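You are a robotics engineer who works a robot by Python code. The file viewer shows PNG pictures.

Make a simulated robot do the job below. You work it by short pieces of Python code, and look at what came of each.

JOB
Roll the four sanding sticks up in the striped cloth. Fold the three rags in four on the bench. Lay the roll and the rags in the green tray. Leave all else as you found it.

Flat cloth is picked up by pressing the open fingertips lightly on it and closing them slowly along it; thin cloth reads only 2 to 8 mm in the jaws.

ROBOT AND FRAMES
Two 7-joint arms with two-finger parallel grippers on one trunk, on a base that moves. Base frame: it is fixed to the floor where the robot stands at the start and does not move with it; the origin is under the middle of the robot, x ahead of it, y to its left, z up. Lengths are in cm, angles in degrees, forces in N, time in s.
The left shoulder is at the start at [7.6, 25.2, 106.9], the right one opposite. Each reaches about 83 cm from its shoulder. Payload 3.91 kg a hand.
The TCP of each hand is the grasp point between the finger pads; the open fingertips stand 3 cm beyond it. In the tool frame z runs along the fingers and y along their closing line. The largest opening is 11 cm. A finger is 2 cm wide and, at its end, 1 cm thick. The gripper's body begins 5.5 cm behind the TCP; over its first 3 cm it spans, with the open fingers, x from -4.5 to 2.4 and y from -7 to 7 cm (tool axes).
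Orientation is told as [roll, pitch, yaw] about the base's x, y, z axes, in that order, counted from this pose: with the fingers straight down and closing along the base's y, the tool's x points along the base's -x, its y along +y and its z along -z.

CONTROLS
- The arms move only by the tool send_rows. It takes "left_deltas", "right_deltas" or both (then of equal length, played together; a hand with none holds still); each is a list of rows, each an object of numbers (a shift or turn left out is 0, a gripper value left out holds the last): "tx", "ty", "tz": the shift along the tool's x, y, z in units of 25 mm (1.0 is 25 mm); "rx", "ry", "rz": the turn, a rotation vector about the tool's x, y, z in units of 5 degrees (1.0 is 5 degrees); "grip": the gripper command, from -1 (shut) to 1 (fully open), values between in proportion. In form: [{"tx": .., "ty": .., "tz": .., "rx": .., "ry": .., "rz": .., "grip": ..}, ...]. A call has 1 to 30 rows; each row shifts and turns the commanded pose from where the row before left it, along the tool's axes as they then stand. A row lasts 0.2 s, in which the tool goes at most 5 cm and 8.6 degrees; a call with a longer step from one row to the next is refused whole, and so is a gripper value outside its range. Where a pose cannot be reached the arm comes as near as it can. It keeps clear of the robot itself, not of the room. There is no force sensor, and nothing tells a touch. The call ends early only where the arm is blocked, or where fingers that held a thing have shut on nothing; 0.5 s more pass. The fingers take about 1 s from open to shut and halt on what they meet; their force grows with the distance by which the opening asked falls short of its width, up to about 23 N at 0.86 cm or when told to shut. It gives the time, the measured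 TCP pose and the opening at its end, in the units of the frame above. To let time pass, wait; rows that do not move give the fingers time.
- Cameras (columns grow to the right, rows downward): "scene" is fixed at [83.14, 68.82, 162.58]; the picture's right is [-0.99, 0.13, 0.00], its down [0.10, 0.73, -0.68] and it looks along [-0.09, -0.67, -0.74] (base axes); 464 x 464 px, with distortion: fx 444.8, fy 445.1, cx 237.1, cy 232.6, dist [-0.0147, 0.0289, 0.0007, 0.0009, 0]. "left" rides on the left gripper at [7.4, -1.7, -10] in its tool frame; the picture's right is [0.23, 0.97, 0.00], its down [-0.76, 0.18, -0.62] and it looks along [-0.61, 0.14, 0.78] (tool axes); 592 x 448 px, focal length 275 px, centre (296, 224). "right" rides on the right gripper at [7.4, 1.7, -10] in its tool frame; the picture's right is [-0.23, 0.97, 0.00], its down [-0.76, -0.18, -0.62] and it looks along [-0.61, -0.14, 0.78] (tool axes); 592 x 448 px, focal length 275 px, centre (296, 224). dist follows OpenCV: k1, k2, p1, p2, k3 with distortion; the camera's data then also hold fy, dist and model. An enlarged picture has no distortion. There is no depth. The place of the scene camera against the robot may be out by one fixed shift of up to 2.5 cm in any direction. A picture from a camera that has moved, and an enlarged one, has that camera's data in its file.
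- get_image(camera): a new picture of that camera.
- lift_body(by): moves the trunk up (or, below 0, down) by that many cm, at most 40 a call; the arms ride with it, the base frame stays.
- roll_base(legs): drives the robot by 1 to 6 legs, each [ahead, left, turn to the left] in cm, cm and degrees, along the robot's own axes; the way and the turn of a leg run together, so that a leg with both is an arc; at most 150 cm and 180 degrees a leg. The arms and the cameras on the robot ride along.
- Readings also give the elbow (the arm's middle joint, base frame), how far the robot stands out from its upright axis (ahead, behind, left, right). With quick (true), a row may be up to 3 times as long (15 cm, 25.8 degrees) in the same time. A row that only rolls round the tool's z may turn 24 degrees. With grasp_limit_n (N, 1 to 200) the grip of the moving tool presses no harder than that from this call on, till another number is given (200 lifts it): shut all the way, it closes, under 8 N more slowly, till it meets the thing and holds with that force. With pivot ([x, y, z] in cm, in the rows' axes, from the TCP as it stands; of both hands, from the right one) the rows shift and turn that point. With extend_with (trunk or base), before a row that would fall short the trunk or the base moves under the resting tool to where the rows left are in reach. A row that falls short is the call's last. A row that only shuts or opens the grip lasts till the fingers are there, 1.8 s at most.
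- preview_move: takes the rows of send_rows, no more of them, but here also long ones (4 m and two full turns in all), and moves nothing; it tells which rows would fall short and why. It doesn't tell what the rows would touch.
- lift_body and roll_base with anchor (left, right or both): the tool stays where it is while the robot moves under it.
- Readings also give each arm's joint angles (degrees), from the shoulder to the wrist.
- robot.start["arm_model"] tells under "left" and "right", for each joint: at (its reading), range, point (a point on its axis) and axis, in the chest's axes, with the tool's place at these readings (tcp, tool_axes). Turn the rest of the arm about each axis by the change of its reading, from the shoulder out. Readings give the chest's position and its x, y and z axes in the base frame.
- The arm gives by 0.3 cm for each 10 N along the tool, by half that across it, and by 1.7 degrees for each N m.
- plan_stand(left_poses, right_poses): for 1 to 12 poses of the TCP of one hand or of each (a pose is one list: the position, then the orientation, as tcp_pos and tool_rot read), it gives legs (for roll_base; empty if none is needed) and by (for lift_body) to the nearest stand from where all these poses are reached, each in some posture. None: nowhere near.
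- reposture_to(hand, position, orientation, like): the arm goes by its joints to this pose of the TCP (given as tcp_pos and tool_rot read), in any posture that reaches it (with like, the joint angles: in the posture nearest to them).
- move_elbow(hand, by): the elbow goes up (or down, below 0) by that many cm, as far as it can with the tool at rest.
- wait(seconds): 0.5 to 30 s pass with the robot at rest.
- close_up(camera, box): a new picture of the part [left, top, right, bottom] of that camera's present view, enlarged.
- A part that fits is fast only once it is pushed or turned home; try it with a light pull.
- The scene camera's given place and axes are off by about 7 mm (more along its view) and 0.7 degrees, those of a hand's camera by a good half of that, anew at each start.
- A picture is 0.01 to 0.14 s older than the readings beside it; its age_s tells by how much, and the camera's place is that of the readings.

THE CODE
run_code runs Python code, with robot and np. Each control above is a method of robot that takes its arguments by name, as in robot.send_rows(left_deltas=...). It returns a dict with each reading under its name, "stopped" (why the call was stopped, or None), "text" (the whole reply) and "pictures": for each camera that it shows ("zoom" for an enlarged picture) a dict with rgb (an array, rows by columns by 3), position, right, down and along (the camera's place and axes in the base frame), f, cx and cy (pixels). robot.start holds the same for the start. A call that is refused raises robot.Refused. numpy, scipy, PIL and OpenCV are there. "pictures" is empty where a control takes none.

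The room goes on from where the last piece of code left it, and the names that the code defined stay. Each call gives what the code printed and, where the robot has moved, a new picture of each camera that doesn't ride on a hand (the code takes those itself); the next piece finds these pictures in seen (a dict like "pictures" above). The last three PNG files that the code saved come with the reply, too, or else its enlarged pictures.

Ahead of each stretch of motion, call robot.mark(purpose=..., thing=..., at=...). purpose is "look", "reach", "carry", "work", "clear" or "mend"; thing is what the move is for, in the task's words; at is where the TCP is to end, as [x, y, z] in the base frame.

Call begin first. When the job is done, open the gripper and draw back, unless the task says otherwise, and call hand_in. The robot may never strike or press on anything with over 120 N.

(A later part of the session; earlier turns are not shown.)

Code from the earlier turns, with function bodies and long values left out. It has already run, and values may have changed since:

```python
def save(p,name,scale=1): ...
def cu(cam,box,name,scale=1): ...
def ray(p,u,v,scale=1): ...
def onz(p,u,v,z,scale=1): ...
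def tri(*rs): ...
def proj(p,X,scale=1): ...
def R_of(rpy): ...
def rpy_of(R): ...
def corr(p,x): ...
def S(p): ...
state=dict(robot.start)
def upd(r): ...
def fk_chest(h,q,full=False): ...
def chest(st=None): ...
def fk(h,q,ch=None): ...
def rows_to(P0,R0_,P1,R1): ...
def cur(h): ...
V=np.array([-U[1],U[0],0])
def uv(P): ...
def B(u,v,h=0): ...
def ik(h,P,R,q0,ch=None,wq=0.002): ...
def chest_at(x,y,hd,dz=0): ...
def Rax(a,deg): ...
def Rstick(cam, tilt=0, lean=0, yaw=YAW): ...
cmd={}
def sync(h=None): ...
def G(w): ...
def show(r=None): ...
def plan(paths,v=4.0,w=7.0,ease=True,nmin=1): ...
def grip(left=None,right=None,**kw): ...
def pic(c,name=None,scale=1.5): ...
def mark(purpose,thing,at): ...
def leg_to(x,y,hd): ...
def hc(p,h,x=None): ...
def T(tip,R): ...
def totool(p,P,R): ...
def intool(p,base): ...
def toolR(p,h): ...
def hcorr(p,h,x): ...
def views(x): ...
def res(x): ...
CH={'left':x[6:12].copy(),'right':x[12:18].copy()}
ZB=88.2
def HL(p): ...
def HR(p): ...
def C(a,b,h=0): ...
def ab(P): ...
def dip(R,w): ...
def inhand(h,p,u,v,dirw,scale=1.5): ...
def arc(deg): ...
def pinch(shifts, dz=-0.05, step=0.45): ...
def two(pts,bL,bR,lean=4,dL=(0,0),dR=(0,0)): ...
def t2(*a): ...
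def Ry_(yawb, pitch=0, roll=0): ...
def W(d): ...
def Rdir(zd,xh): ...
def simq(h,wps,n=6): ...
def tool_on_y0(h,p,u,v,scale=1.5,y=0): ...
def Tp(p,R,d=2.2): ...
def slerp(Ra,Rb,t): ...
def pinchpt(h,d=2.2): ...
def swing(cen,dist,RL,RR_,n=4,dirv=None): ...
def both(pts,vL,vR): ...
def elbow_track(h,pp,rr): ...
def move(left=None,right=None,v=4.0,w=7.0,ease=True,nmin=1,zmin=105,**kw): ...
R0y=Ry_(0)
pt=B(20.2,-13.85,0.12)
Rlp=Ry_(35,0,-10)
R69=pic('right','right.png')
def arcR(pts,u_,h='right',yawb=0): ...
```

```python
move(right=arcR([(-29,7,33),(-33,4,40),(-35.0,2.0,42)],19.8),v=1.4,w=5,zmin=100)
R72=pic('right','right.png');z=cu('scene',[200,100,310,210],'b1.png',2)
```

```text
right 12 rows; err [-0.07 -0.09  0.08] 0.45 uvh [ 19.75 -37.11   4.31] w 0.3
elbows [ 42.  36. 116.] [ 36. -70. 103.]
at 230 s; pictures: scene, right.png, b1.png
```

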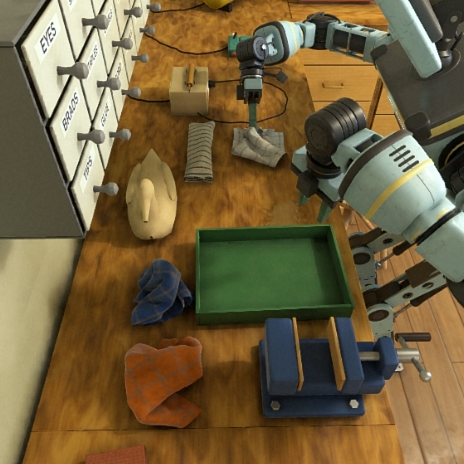

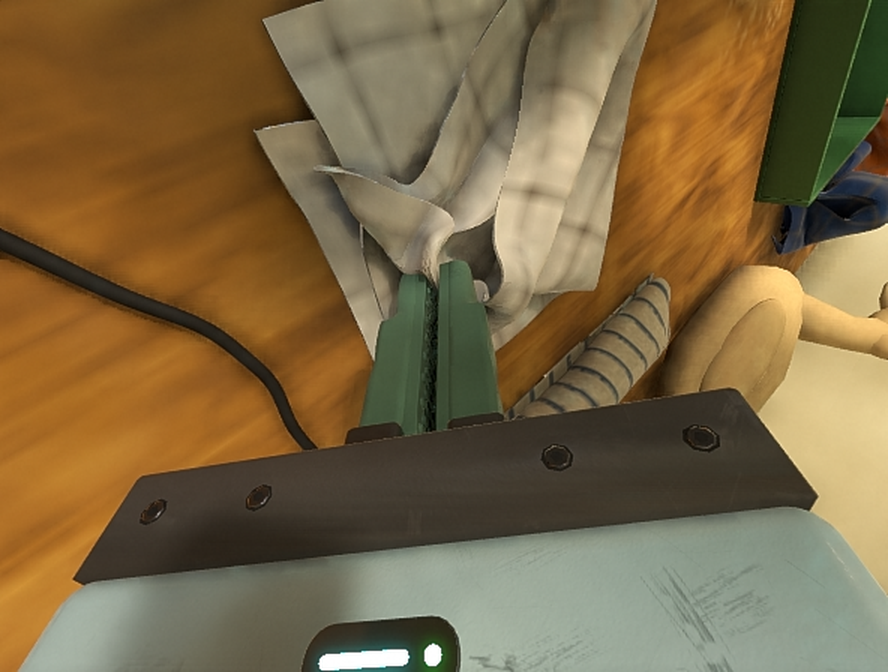

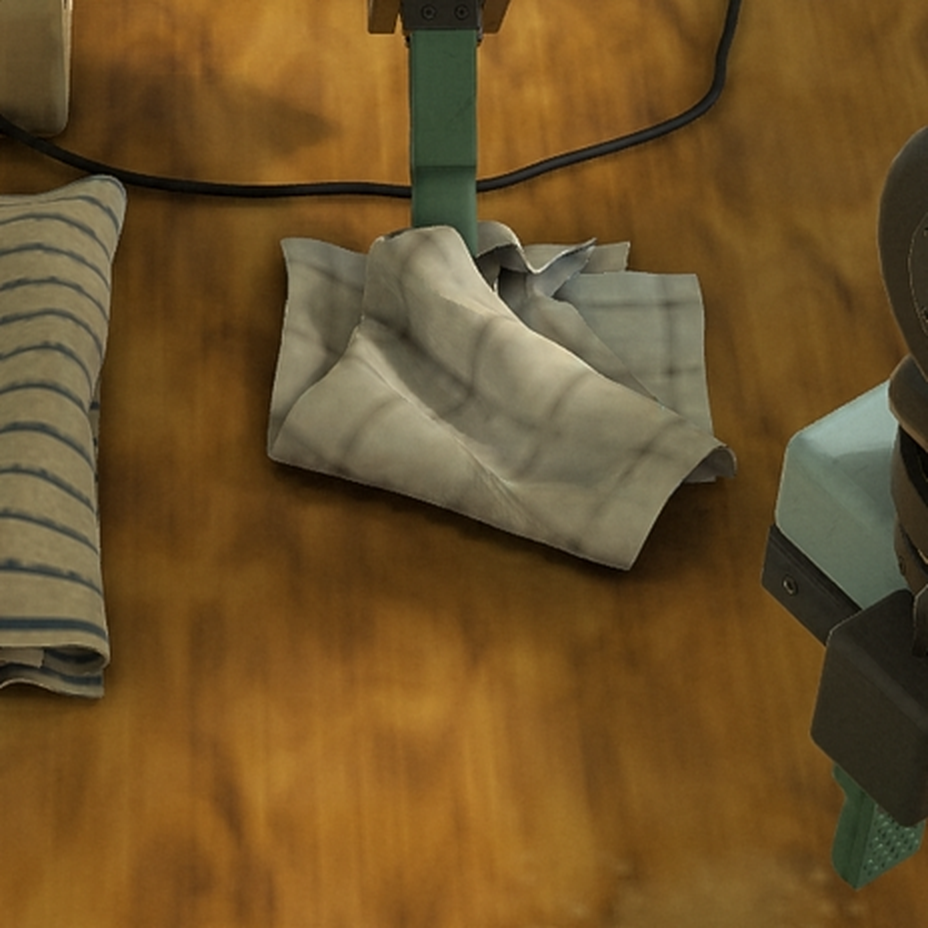

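```python
mark('mend','grey rag',T(B(20.2,-14.5,1),R0y))
move(right=arcR([(-32,5,36),(-27,8.3,25),(-21,8,12),(-16.5,4.8,2),(-14.3,1.0,-5)],20.2),v=2.0,w=6,zmin=100)
R72=pic('right','right.png');z=cu('scene',[200,105,310,215],'b1.png',2)
```

```text
right 17 rows; err [-0.13 -0.06  0.04] 0.0 uvh [ 20.08 -14.12   4.03] w 0.3
elbows [ 42.  36. 115.] [ 53. -43. 111.]
at 233 s; pictures: scene, right.png, b1.png
```

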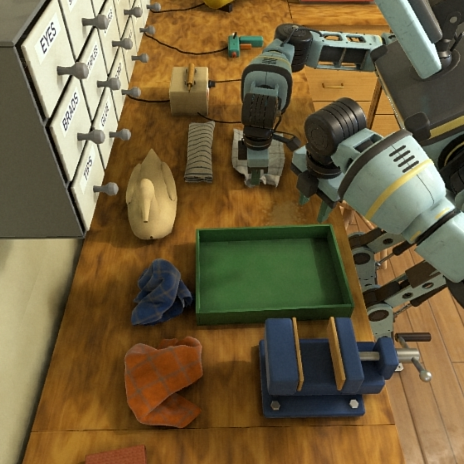

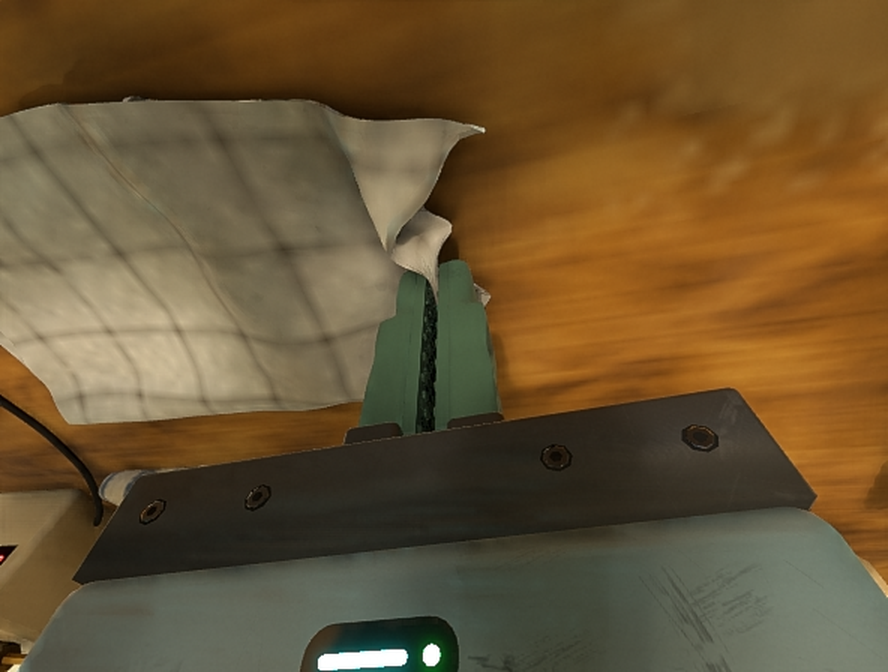

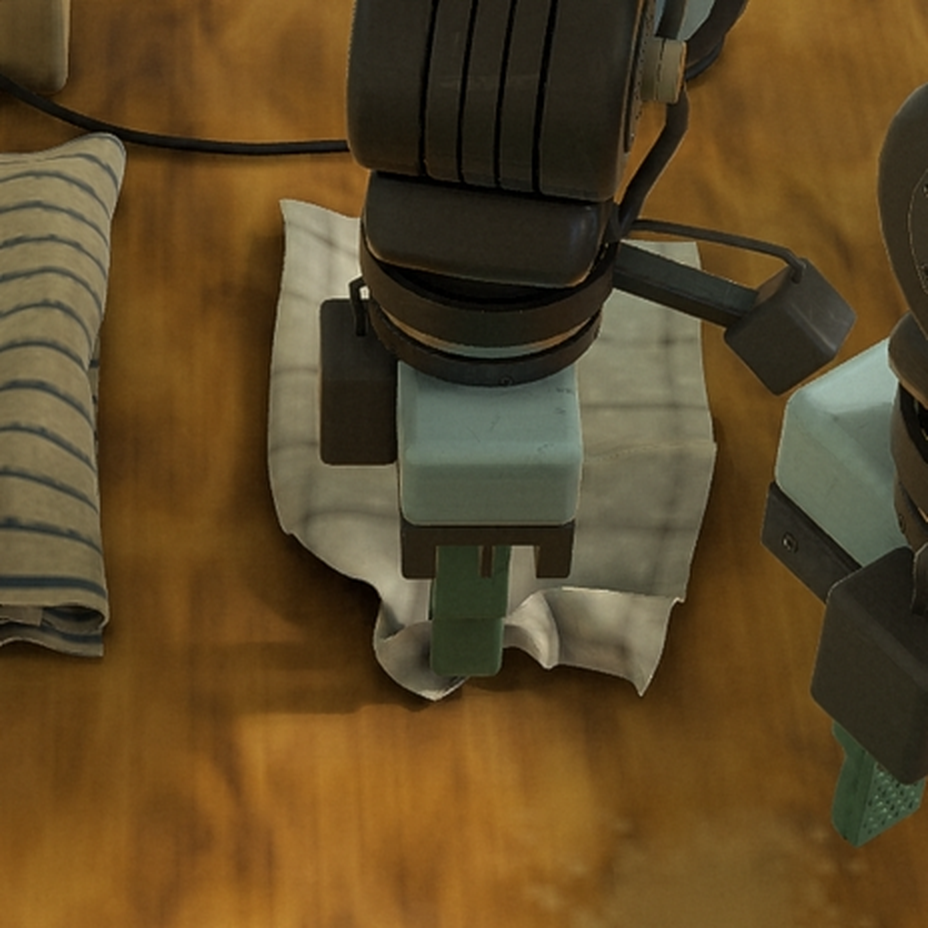

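```python
grip(right=2.0)
Rl=Rstick(-1,0,-4);Rr=Rstick(1,0,4)
mark('mend','grey rag',T(B(12,-35.5,5),Rr))
move(right=[(T(B(20.2,-14,4.5),R0y),R0y),(T(B(17,-26,8),Ry_(-40)),Ry_(-40),2.8),(T(B(12.3,-35.5,6),Rr),Rr)],
     left=[(T(B(11,9,14.5),Rlp),Rlp),(T(B(11.5,-1,11),Ry_(60,0,-8)),Ry_(60,0,-8),2.8),(T(B(14,-13,7),Rl),Rl)],v=3.2)
R73=pic('right','right.png');L73=pic('left','left.png');z=cu('scene',[200,105,310,215],'b1.png',2)
```

```text
grip 4.18 2.0 None
left 16 rows; err [-0.03  0.06  0.01] 0.0 uvh [ 13.97 -12.74  10.  ] w 2.77
right 16 rows; err [-0.05 -0.11  0.05] 0.55 uvh [ 12.26 -35.83   9.04] w 2.89
elbows [ 54.  17. 121.] [ 41. -66. 114.]
at 238 s; pictures: scene, right.png, left.png, b1.png
```

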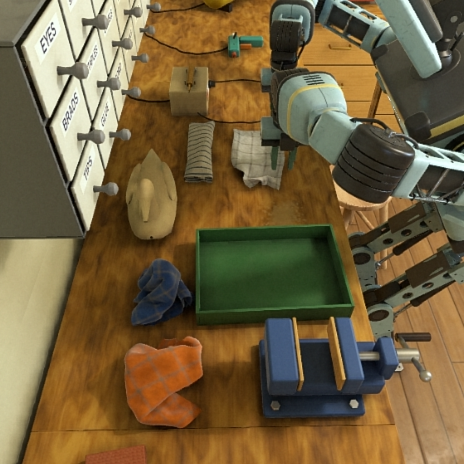

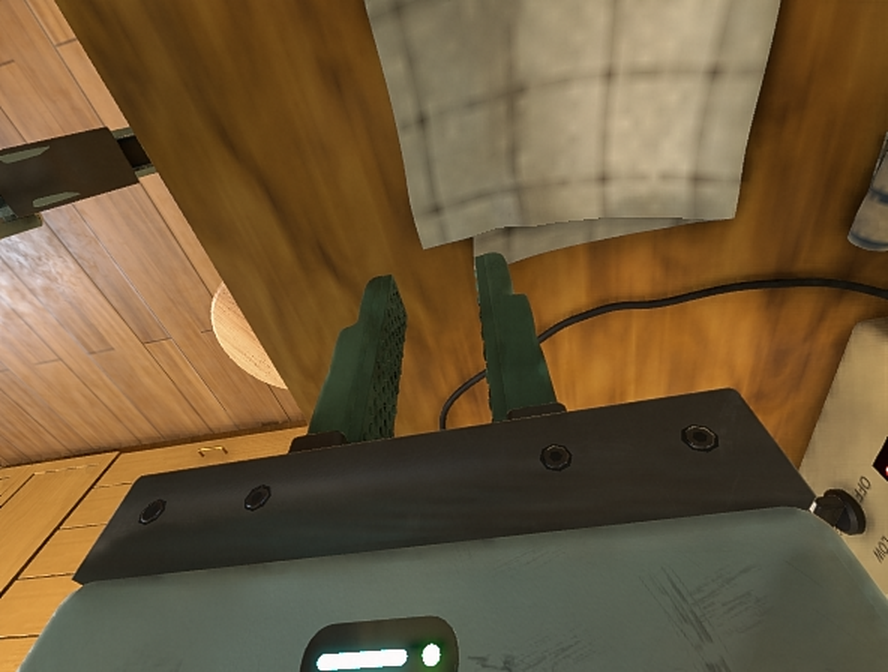

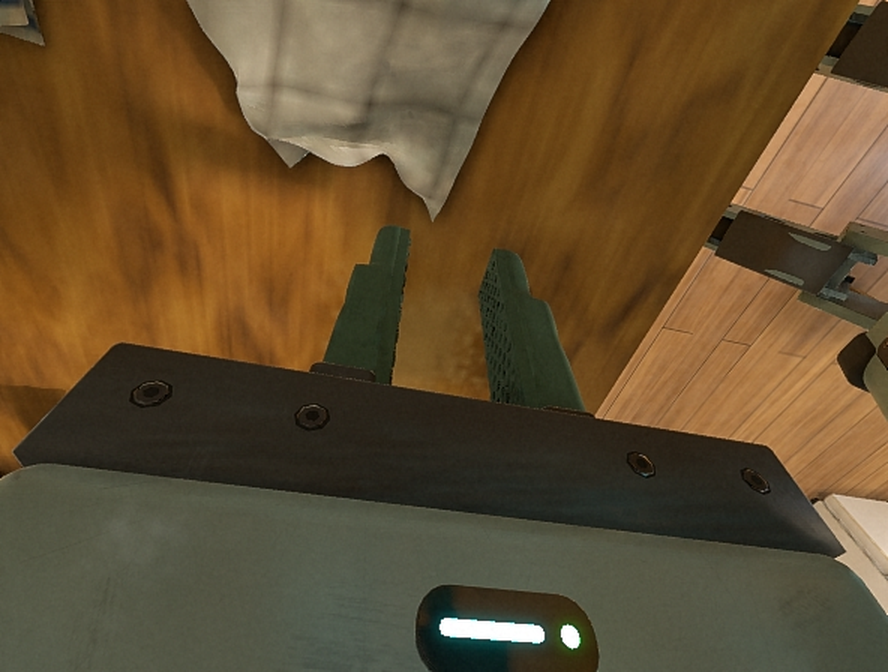

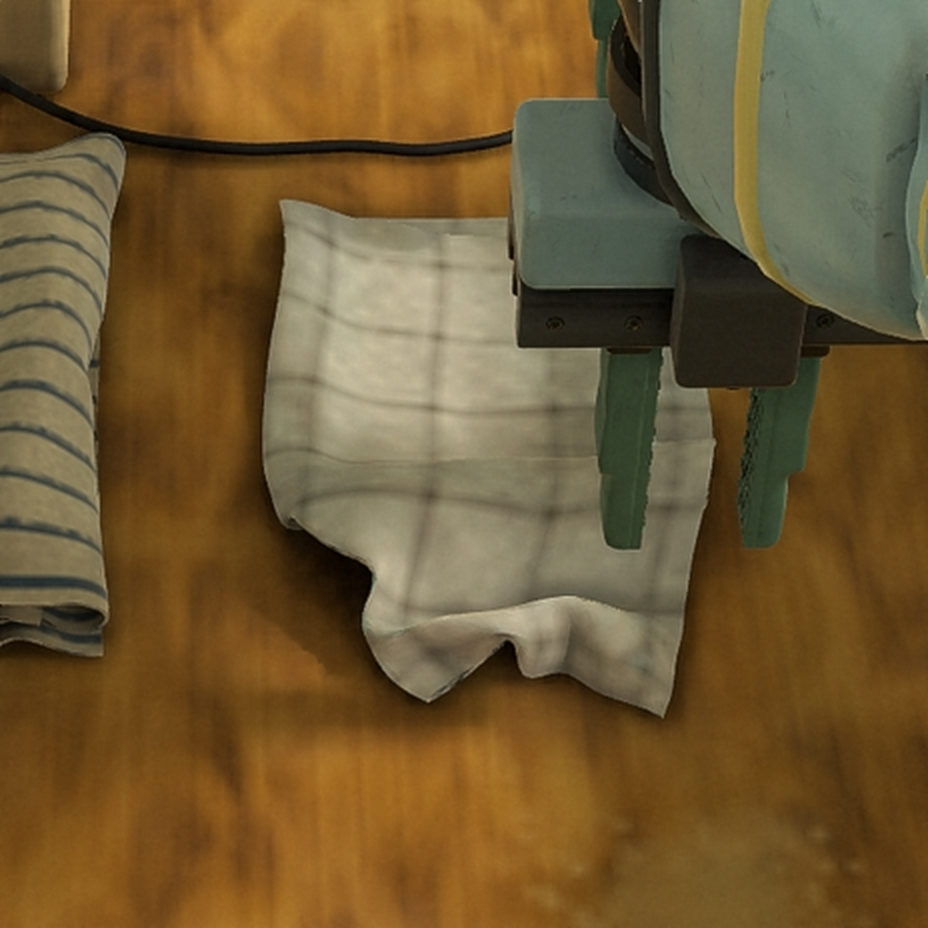

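```python
import inspect,time
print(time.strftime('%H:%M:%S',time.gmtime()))
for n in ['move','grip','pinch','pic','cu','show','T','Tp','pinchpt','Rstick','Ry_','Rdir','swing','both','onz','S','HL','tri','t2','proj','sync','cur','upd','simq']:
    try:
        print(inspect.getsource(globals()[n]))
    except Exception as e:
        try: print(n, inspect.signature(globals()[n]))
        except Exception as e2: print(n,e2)
print(state.keys())
a=pic('left','L74');b=pic('right','R74')
```

```text
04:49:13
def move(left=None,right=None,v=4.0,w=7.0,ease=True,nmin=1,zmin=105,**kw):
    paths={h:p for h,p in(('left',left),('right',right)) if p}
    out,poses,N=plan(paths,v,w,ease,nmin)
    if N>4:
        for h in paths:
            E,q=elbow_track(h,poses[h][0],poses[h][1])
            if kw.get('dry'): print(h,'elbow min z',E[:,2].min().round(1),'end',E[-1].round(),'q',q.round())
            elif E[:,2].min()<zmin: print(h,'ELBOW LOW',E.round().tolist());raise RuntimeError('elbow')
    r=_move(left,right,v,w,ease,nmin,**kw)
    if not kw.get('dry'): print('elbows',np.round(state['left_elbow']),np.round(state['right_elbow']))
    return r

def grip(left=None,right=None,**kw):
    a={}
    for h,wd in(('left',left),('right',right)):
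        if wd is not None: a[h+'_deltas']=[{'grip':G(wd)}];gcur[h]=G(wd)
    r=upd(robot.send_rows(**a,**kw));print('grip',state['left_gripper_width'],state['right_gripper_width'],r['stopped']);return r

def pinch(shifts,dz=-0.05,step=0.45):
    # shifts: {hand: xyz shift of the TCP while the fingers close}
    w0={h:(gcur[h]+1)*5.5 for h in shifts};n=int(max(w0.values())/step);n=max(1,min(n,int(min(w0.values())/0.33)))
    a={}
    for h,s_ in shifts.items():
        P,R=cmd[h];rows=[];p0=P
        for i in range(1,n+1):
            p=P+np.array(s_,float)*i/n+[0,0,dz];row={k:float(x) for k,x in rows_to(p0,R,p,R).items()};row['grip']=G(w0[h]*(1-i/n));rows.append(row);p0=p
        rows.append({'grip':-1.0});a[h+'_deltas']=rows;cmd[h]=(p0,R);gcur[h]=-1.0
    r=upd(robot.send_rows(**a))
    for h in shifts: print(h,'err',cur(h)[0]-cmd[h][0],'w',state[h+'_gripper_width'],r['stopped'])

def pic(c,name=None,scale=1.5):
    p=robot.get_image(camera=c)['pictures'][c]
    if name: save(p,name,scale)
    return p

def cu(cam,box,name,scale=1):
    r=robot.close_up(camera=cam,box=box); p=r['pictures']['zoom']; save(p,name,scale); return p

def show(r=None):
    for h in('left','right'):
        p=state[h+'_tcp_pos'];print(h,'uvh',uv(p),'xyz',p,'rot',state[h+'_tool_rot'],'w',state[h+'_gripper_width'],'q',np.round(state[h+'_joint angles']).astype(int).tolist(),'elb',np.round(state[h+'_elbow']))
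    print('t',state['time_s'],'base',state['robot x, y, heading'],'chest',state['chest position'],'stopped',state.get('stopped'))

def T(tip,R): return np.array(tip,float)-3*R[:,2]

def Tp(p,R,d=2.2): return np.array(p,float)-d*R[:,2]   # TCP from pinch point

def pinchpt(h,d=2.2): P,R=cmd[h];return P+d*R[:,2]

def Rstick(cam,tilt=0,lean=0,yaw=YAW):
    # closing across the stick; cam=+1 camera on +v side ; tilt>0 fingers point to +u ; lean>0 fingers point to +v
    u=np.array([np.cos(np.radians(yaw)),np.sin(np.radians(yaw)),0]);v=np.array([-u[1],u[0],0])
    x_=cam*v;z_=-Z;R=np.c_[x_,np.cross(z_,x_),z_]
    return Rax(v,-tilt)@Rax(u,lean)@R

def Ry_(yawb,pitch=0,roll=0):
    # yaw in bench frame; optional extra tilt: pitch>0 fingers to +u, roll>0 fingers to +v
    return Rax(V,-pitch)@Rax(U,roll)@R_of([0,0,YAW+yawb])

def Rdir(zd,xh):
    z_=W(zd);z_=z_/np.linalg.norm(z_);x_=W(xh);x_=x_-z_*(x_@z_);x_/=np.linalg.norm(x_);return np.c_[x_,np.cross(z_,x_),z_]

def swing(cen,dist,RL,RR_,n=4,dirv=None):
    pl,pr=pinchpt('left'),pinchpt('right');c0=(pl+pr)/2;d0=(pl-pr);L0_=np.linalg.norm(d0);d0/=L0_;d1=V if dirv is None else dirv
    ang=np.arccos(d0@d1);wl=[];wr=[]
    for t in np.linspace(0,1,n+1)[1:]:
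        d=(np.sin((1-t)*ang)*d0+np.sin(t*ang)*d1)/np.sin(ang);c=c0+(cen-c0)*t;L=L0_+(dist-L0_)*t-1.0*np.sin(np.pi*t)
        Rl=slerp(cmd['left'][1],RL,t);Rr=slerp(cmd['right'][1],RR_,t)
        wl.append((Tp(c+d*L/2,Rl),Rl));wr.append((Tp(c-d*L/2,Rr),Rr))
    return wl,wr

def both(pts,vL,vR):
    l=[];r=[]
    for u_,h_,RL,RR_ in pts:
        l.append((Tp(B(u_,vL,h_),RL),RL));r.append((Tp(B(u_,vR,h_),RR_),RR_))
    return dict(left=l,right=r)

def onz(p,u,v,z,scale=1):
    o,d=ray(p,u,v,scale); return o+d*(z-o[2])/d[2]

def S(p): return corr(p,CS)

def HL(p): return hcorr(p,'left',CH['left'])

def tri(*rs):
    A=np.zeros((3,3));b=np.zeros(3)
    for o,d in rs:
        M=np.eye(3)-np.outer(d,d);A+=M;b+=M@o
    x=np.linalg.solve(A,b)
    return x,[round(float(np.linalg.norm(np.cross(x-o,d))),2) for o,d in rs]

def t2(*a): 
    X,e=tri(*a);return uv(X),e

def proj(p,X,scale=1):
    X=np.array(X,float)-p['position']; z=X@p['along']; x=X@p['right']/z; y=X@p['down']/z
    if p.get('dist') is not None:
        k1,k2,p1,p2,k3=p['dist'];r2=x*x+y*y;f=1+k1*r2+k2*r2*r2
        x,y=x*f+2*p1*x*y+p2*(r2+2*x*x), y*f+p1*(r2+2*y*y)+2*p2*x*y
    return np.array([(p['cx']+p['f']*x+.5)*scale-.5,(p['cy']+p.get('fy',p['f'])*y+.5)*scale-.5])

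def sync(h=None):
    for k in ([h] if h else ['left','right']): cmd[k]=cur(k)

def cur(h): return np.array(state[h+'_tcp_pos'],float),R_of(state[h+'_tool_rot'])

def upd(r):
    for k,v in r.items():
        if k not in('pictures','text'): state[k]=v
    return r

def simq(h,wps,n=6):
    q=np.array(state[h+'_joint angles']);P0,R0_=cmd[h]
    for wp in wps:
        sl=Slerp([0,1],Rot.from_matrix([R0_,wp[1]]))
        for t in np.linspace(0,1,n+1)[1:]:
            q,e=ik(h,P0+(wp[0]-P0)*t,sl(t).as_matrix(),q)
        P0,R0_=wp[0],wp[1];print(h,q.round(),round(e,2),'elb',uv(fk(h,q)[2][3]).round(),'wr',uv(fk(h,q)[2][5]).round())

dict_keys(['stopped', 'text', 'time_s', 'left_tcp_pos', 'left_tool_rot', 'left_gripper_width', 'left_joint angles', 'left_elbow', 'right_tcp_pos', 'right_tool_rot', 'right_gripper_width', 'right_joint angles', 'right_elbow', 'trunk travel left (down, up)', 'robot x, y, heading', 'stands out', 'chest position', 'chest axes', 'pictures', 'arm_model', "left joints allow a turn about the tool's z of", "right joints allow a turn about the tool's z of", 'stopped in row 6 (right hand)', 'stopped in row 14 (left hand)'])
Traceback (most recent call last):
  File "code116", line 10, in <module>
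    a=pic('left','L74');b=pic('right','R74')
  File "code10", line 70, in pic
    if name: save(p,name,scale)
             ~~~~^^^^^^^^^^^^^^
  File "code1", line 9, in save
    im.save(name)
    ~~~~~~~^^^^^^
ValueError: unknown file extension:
at 238 s; pictures: none, as the robot has not moved
```

```python
L74=pic('left','L74.png');R74=pic('right','R74.png')
z=cu('scene',[130,180,400,400],'z.png',2)
show()
```

```text
left uvh [ 13.97 -12.74  10.  ] xyz [59.41, -14.26, 98.2] rot [0.0, 4.0, 83.4] w 2.77 q [149, 24, -104, 108, -66, 77, -11] elb [ 54.  17. 121.]
right uvh [ 12.26 -35.83   9.04] xyz [55.06, -37.0, 97.24] rot [-0.4, 4.2, -96.3] w 2.89 q [137, 47, -91, 121, -74, 90, -16] elb [ 41. -66. 114.]
t 237.7 base [14.81, -14.98, -6.1] chest [20.58, -15.63, 108.19] stopped None
at 238 s; pictures: L74.png, R74.png, z.png
```

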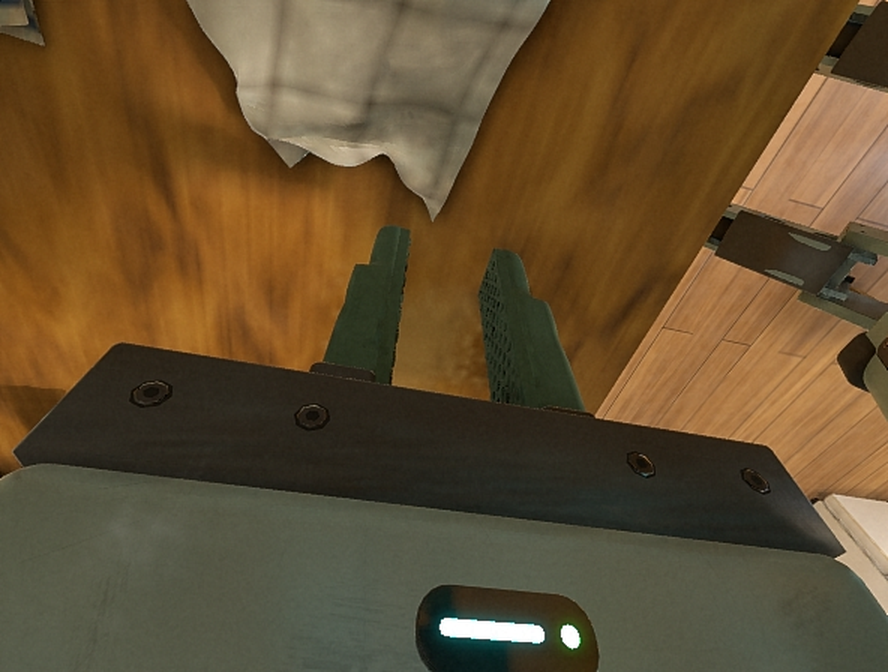

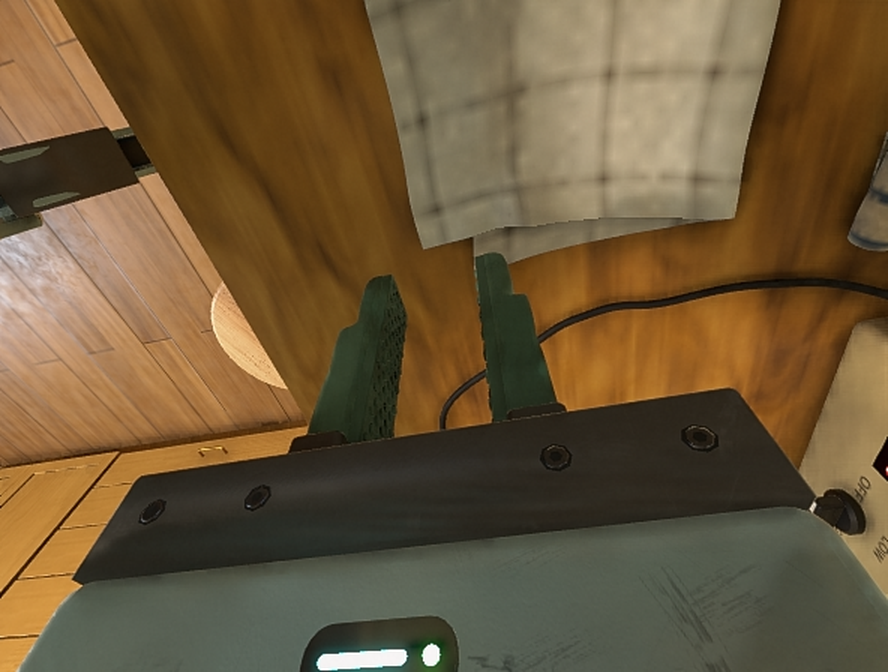

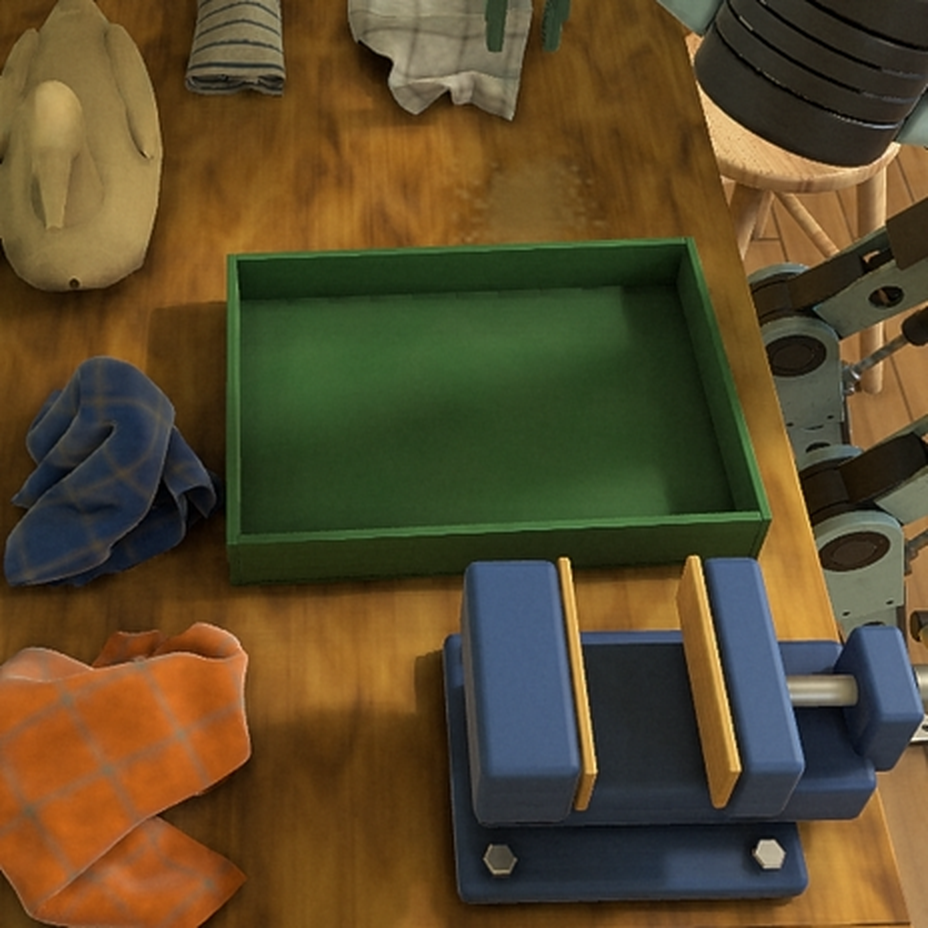

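```python
z=cu('scene',[215,95,315,195+15],'z.png',2)
print(z['rgb'].shape)
f=pic('scene','s.png',2)
for nm,px in [('A',(433,221)),('Aedge',(490,110)),('Aedge2',(549,0)),('Aside',(385,155)),('low',(290,168))]:
    print(nm,[uv(onz(HL(L74),*px,ZB+h,1.5)) for h in (0.15,0.6)])
for nm,px in [('B',(423,249)),('Bedge',(395,120)),('Bedge2',(363,0)),('lowB',(474,238)),('lowB2',(475,268)),('fold',(735,218)),('fold2',(780,0))]:
    print(nm,[uv(onz(HR(R74),*px,ZB+h,1.5)) for h in (0.15,0.6)])
```

```text
(464, 464, 3)
A [array([ 14.25, -11.93,   0.15]), array([ 14.28, -12.08,   0.6 ])]
Aedge [array([ 12.87, -17.28,   0.15]), array([ 12.93, -17.31,   0.6 ])]
Aedge2 [array([ 11.74, -21.35,   0.15]), array([ 11.83, -21.3 ,   0.6 ])]
Aside [array([ 17.03, -14.46,   0.15]), array([ 17.  , -14.55,   0.6 ])]
low [array([ 21.23, -12.92,   0.15]), array([ 21.11, -13.05,   0.6 ])]
B [array([ 11.08, -36.34,   0.15]), array([ 11.16, -36.16,   0.6 ])]
Bedge [array([ 11.39, -30.52,   0.15]), array([ 11.46, -30.48,   0.6 ])]
Bedge2 [array([ 11.39, -26.49,   0.15]), array([ 11.46, -26.54,   0.6 ])]
lowB [array([ 13.67, -36.32,   0.15]), array([ 13.69, -36.15,   0.6 ])]
lowB2 [array([ 13.42, -37.9 ,   0.15]), array([ 13.44, -37.69,   0.6 ])]
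fold [array([ 25.72, -37.98,   0.15]), array([ 25.46, -37.77,   0.6 ])]
fold2 [array([ 26.04, -29.92,   0.15]), array([ 25.77, -29.9 ,   0.6 ])]
at 238 s; pictures: z.png, s.png
```

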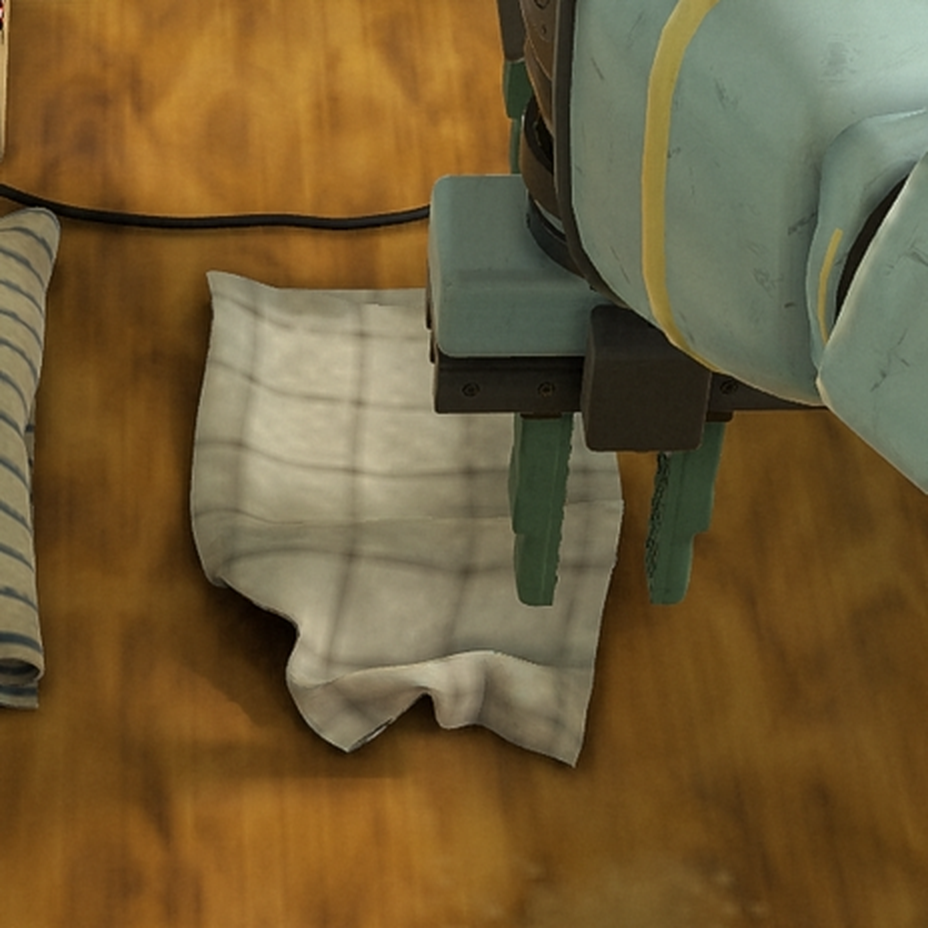

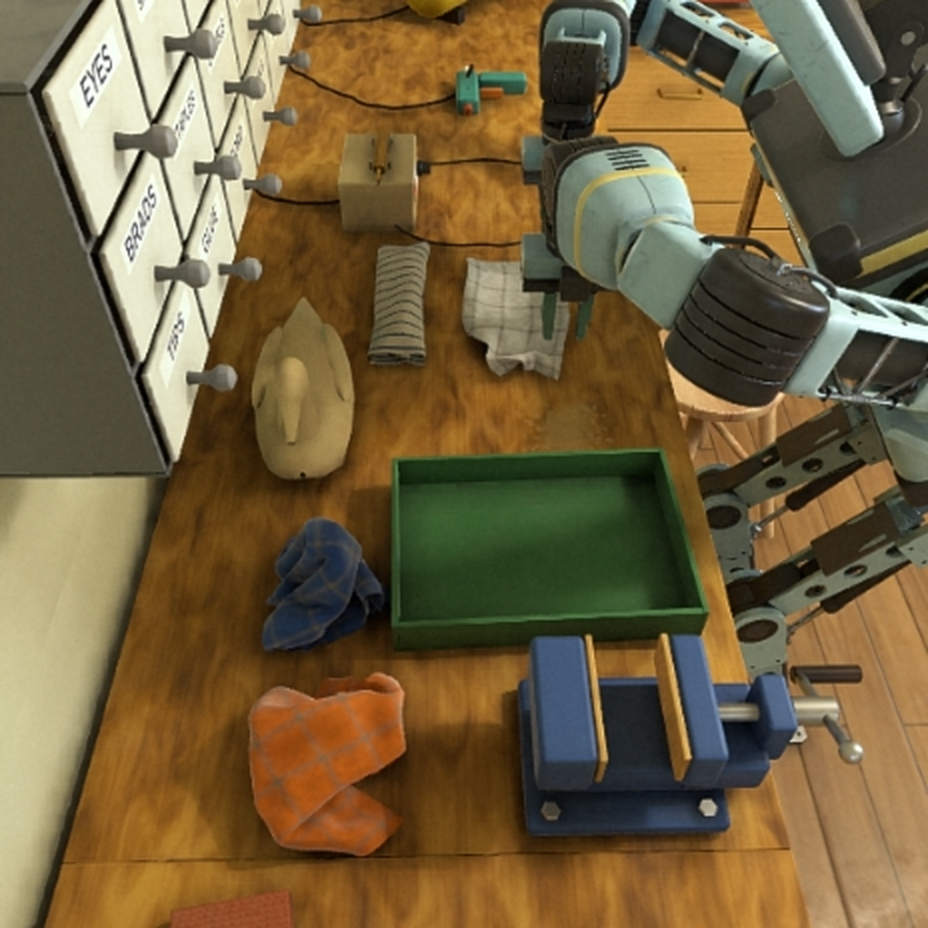

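```python
print(t2(ray(S(z),577,768,2),ray(HL(L74),433,221,1.5)))
print(t2(ray(S(z),349,752,2),ray(HL(L74),290,168,1.5)))
print(t2(ray(S(z),207,271,2),ray(HR(R74),735,218,1.5)))
print(cmd['left'],cmd['right'])
RLa=Rstick(-1,0,-4);RRa=Rstick(1,0,4)
move(left=[(T(B(14.7,-14.2,2.0),RLa),RLa,2.9)],right=[(T(B(11.9,-34.6,2.0),RRa),RRa,2.6)],dry=True)
print(CH)
```

```text
(array([ 14.23, -11.98,   0.29]), [0.02, 0.02])
(array([ 21.24, -12.93,   0.18]), [0.01, 0.01])
(array([ 25.19, -37.55,   1.03]), [0.02, 0.02])
(array([ 59.44, -14.32,  98.19]), array([[-0.11, -0.99, -0.01],
       [-0.99,  0.11, -0.07],
       [ 0.07,  0.  , -1.  ]])) (array([ 55.11, -36.89,  97.19]), array([[ 0.11,  0.99,  0.01],
       [ 0.99, -0.11,  0.07],
       [ 0.07,  0.  , -1.  ]]))
PREVIEW 2 rows: every row is in reach
{'left': array([-0.49,  0.  ,  0.05, -0.09, -0.19,  0.01]), 'right': array([0.45, 0.45, 0.08, 0.24, 0.17, 0.28])}
at 238 s; pictures: scene
```

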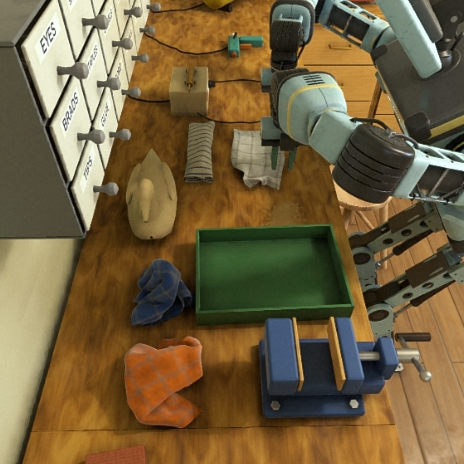

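```python
mark('reach','grey rag',T(B(14.75,-14.2,0.15),RLa))
move(left=[(T(B(14.7,-14.2,2.0),RLa),RLa,2.9),(T(B(14.75,-14.2,0.14),RLa),RLa,2.9)],right=[(T(B(11.9,-34.6,2.0),RRa),RRa,2.6),(T(B(11.9,-34.6,0.16),RRa),RRa,2.6)],v=2.0,zmin=100)
L75=pic('left','L75.png');R75=pic('right','R75.png')
```

```text
left 6 rows; err [-0.1   0.09  0.1 ] 0.14 uvh [ 14.64 -13.91   3.23] w 2.77
right 6 rows; err [-0.06 -0.09  0.23] 0.6 uvh [ 11.85 -34.91   3.38] w 2.59
elbows [ 56.  16. 118.] [ 42. -66. 111.]
at 239 s; pictures: scene, L75.png, R75.png
```

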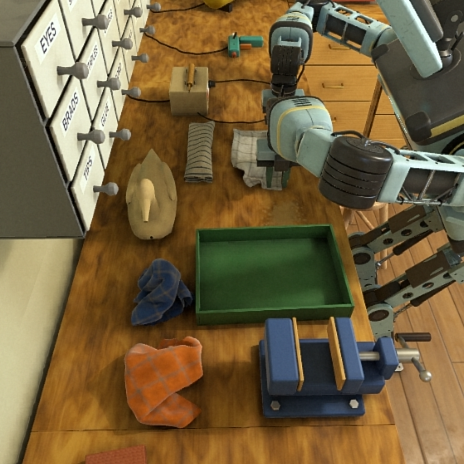

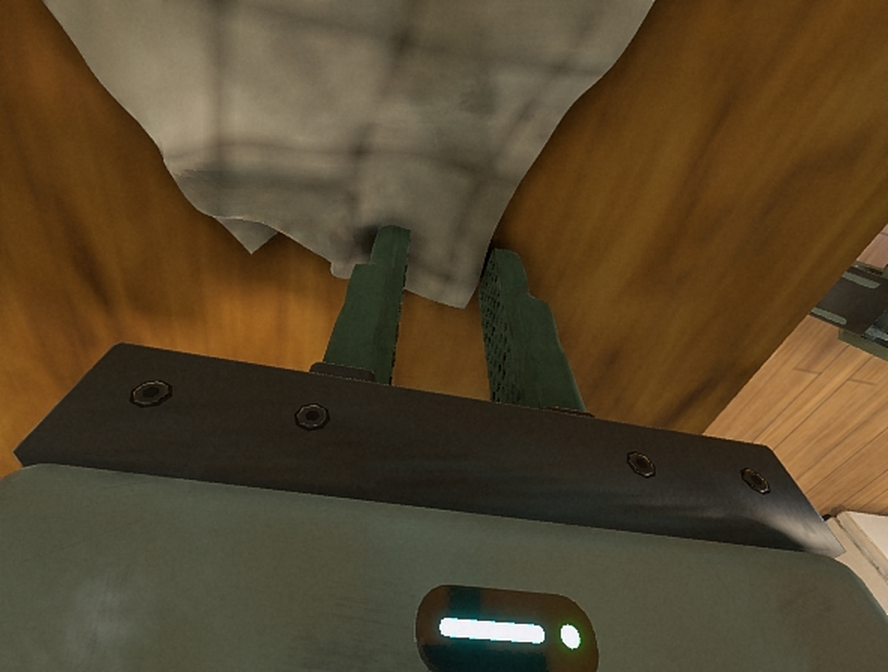

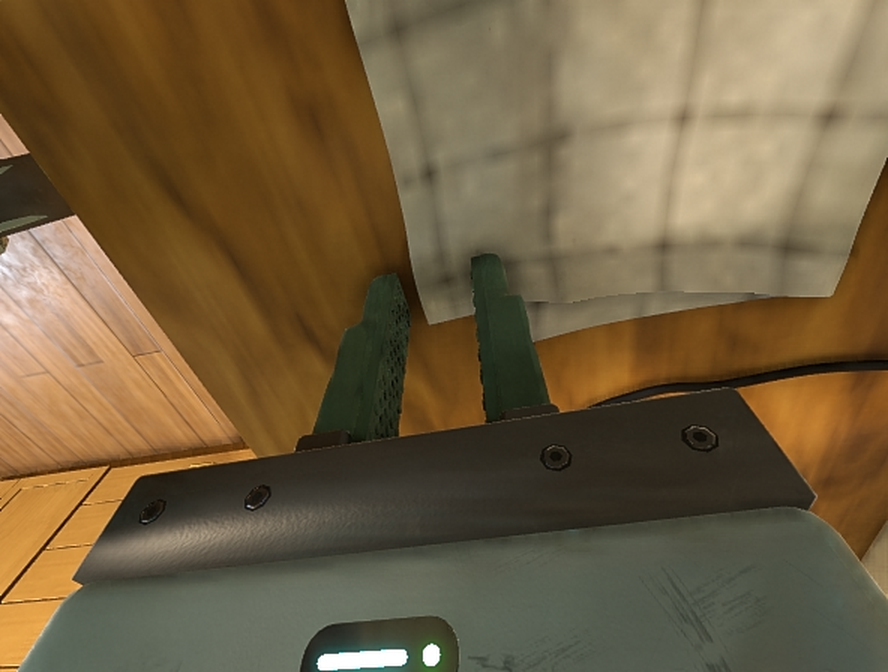

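```python
pinch({'left':[0,0,0],'right':[0,0,0]},dz=-0.05)
L76=pic('left','L76.png');R76=pic('right','R76.png')
```

```text
left err [-0.11  0.12  0.13] w 0.26 None
right err [-0.08 -0.04  0.24] w 0.0 None
at 247 s; pictures: scene, L76.png, R76.png
```

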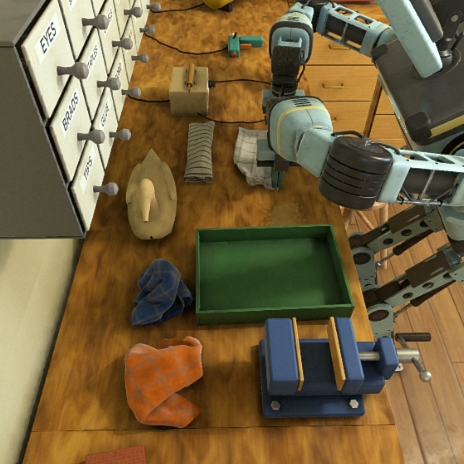

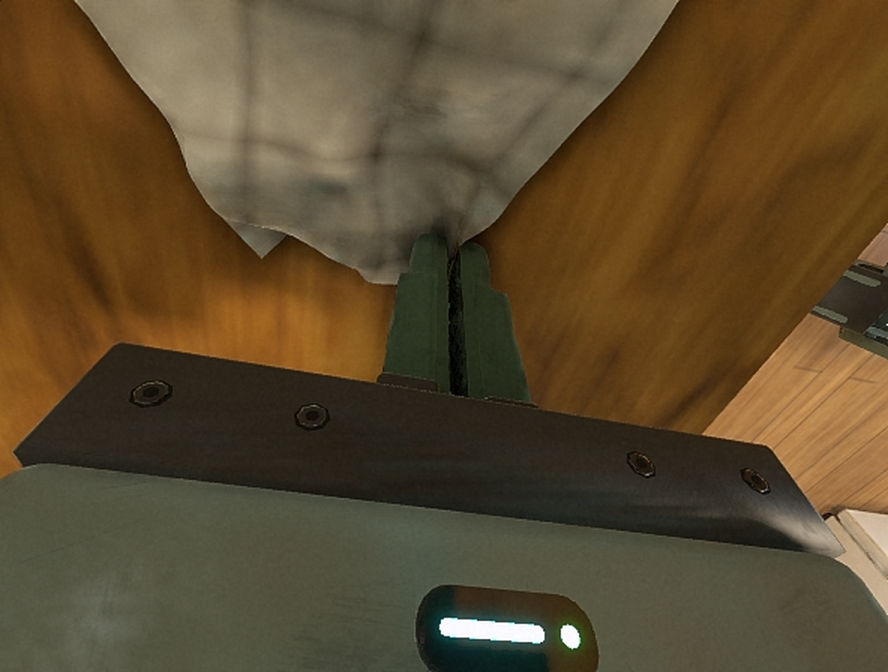

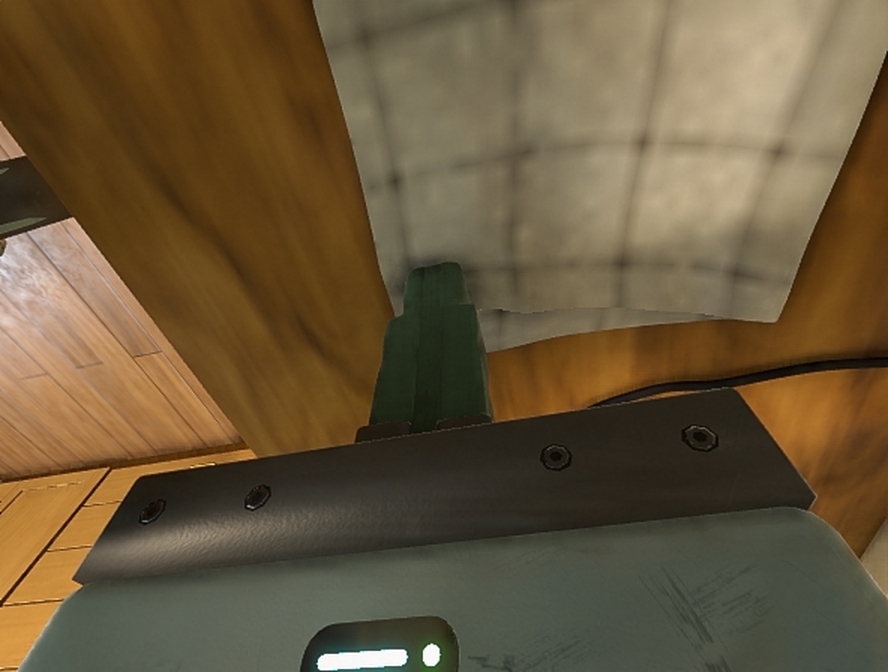

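```python
for nm,px in [('edge',(392,310)),('edge1',(365,200)),('edge2',(313,0)),('side',(490,310)),('low',(492,352)),('fold',(776,321)),('fold2',(886,50))]:
    print(nm,[uv(onz(HR(R76),*px,ZB+h,1.5)) for h in (0.15,0.4)])
z=cu('right',[220,130,380,290],'z.png',2)
```

```text
edge [array([  9.87, -35.34,   0.15]), array([  9.95, -35.2 ,   0.4 ])]
edge1 [array([ 10.27, -31.1 ,   0.15]), array([ 10.34, -31.05,   0.4 ])]
edge2 [array([ 10.68, -25.93,   0.15]), array([ 10.74, -25.96,   0.4 ])]
side [array([ 13.57, -36.16,   0.15]), array([ 13.58, -36.01,   0.4 ])]
low [array([ 13.31, -38.17,   0.15]), array([ 13.32, -37.98,   0.4 ])]
fold [array([ 24.21, -39.04,   0.15]), array([ 24.02, -38.84,   0.4 ])]
fold2 [array([ 25.25, -30.48,   0.15]), array([ 25.05, -30.43,   0.4 ])]
at 247 s; pictures: z.png
```

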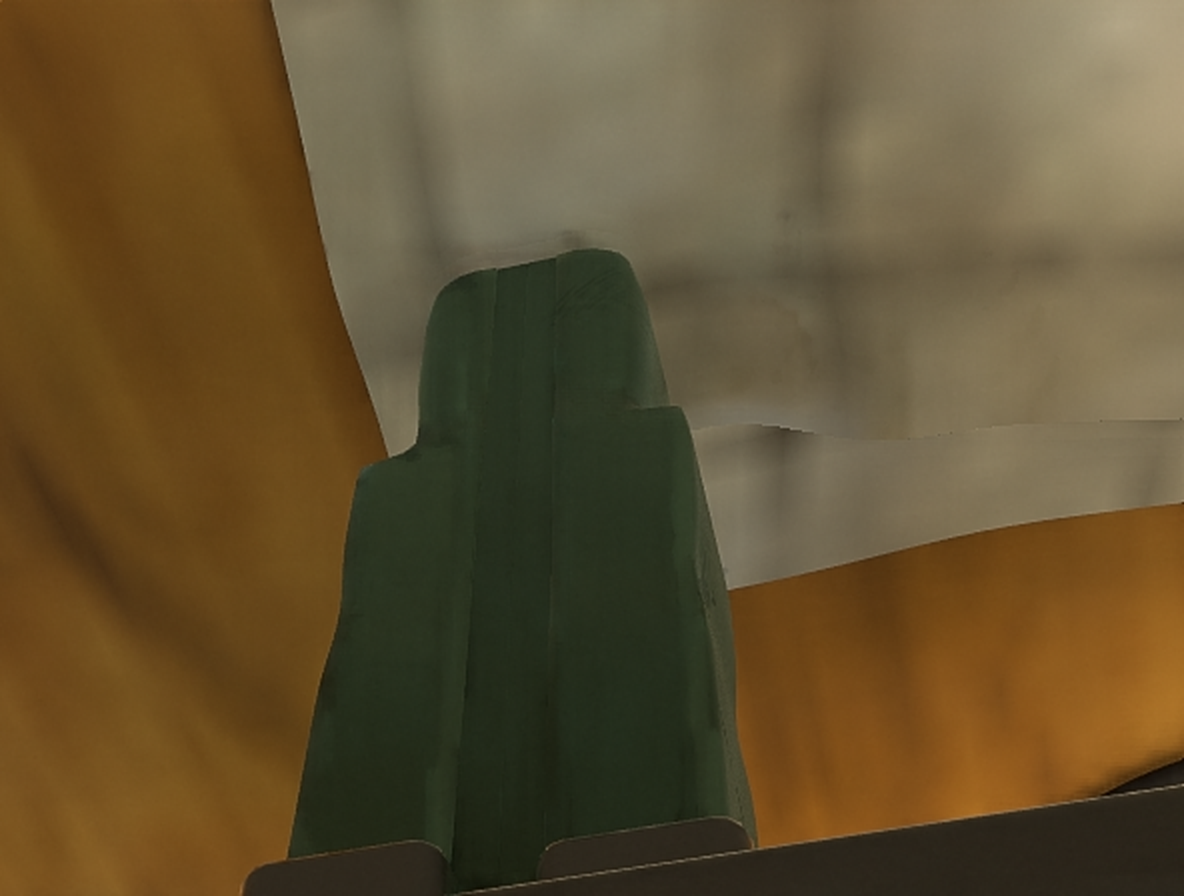

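```python
RRb=Rstick(1,4,4)
mark('mend','grey rag',T(B(11.85,-34.5,0.14),RRb))
move(right=[(T(B(11.85,-34.5,1.1),RRa),RRa,0),(T(B(11.85,-34.5,1.1),RRb),RRb,2.3)],v=1.5,zmin=100)
move(right=[(T(B(11.85,-34.5,0.14),RRb),RRb,2.3)],v=0.6,zmin=100)
R77=pic('right','R77.png')
pinch({'right':[0,0,0]},dz=-0.05)
R78=pic('right','R78.png')
```

```text
right 4 rows; err [-0.04 -0.17  0.1 ] 0.42 uvh [ 11.62 -34.89   4.19] w 2.37
elbows [ 56.  16. 118.] [ 42. -66. 112.]
right 4 rows; err [-0.04 -0.13  0.23] 0.42 uvh [ 11.61 -34.85   3.36] w 2.33
elbows [ 56.  16. 118.] [ 42. -66. 111.]
right err [-0.03 -0.1   0.24] w 0.0 None
at 256 s; pictures: scene, R77.png, R78.png
```

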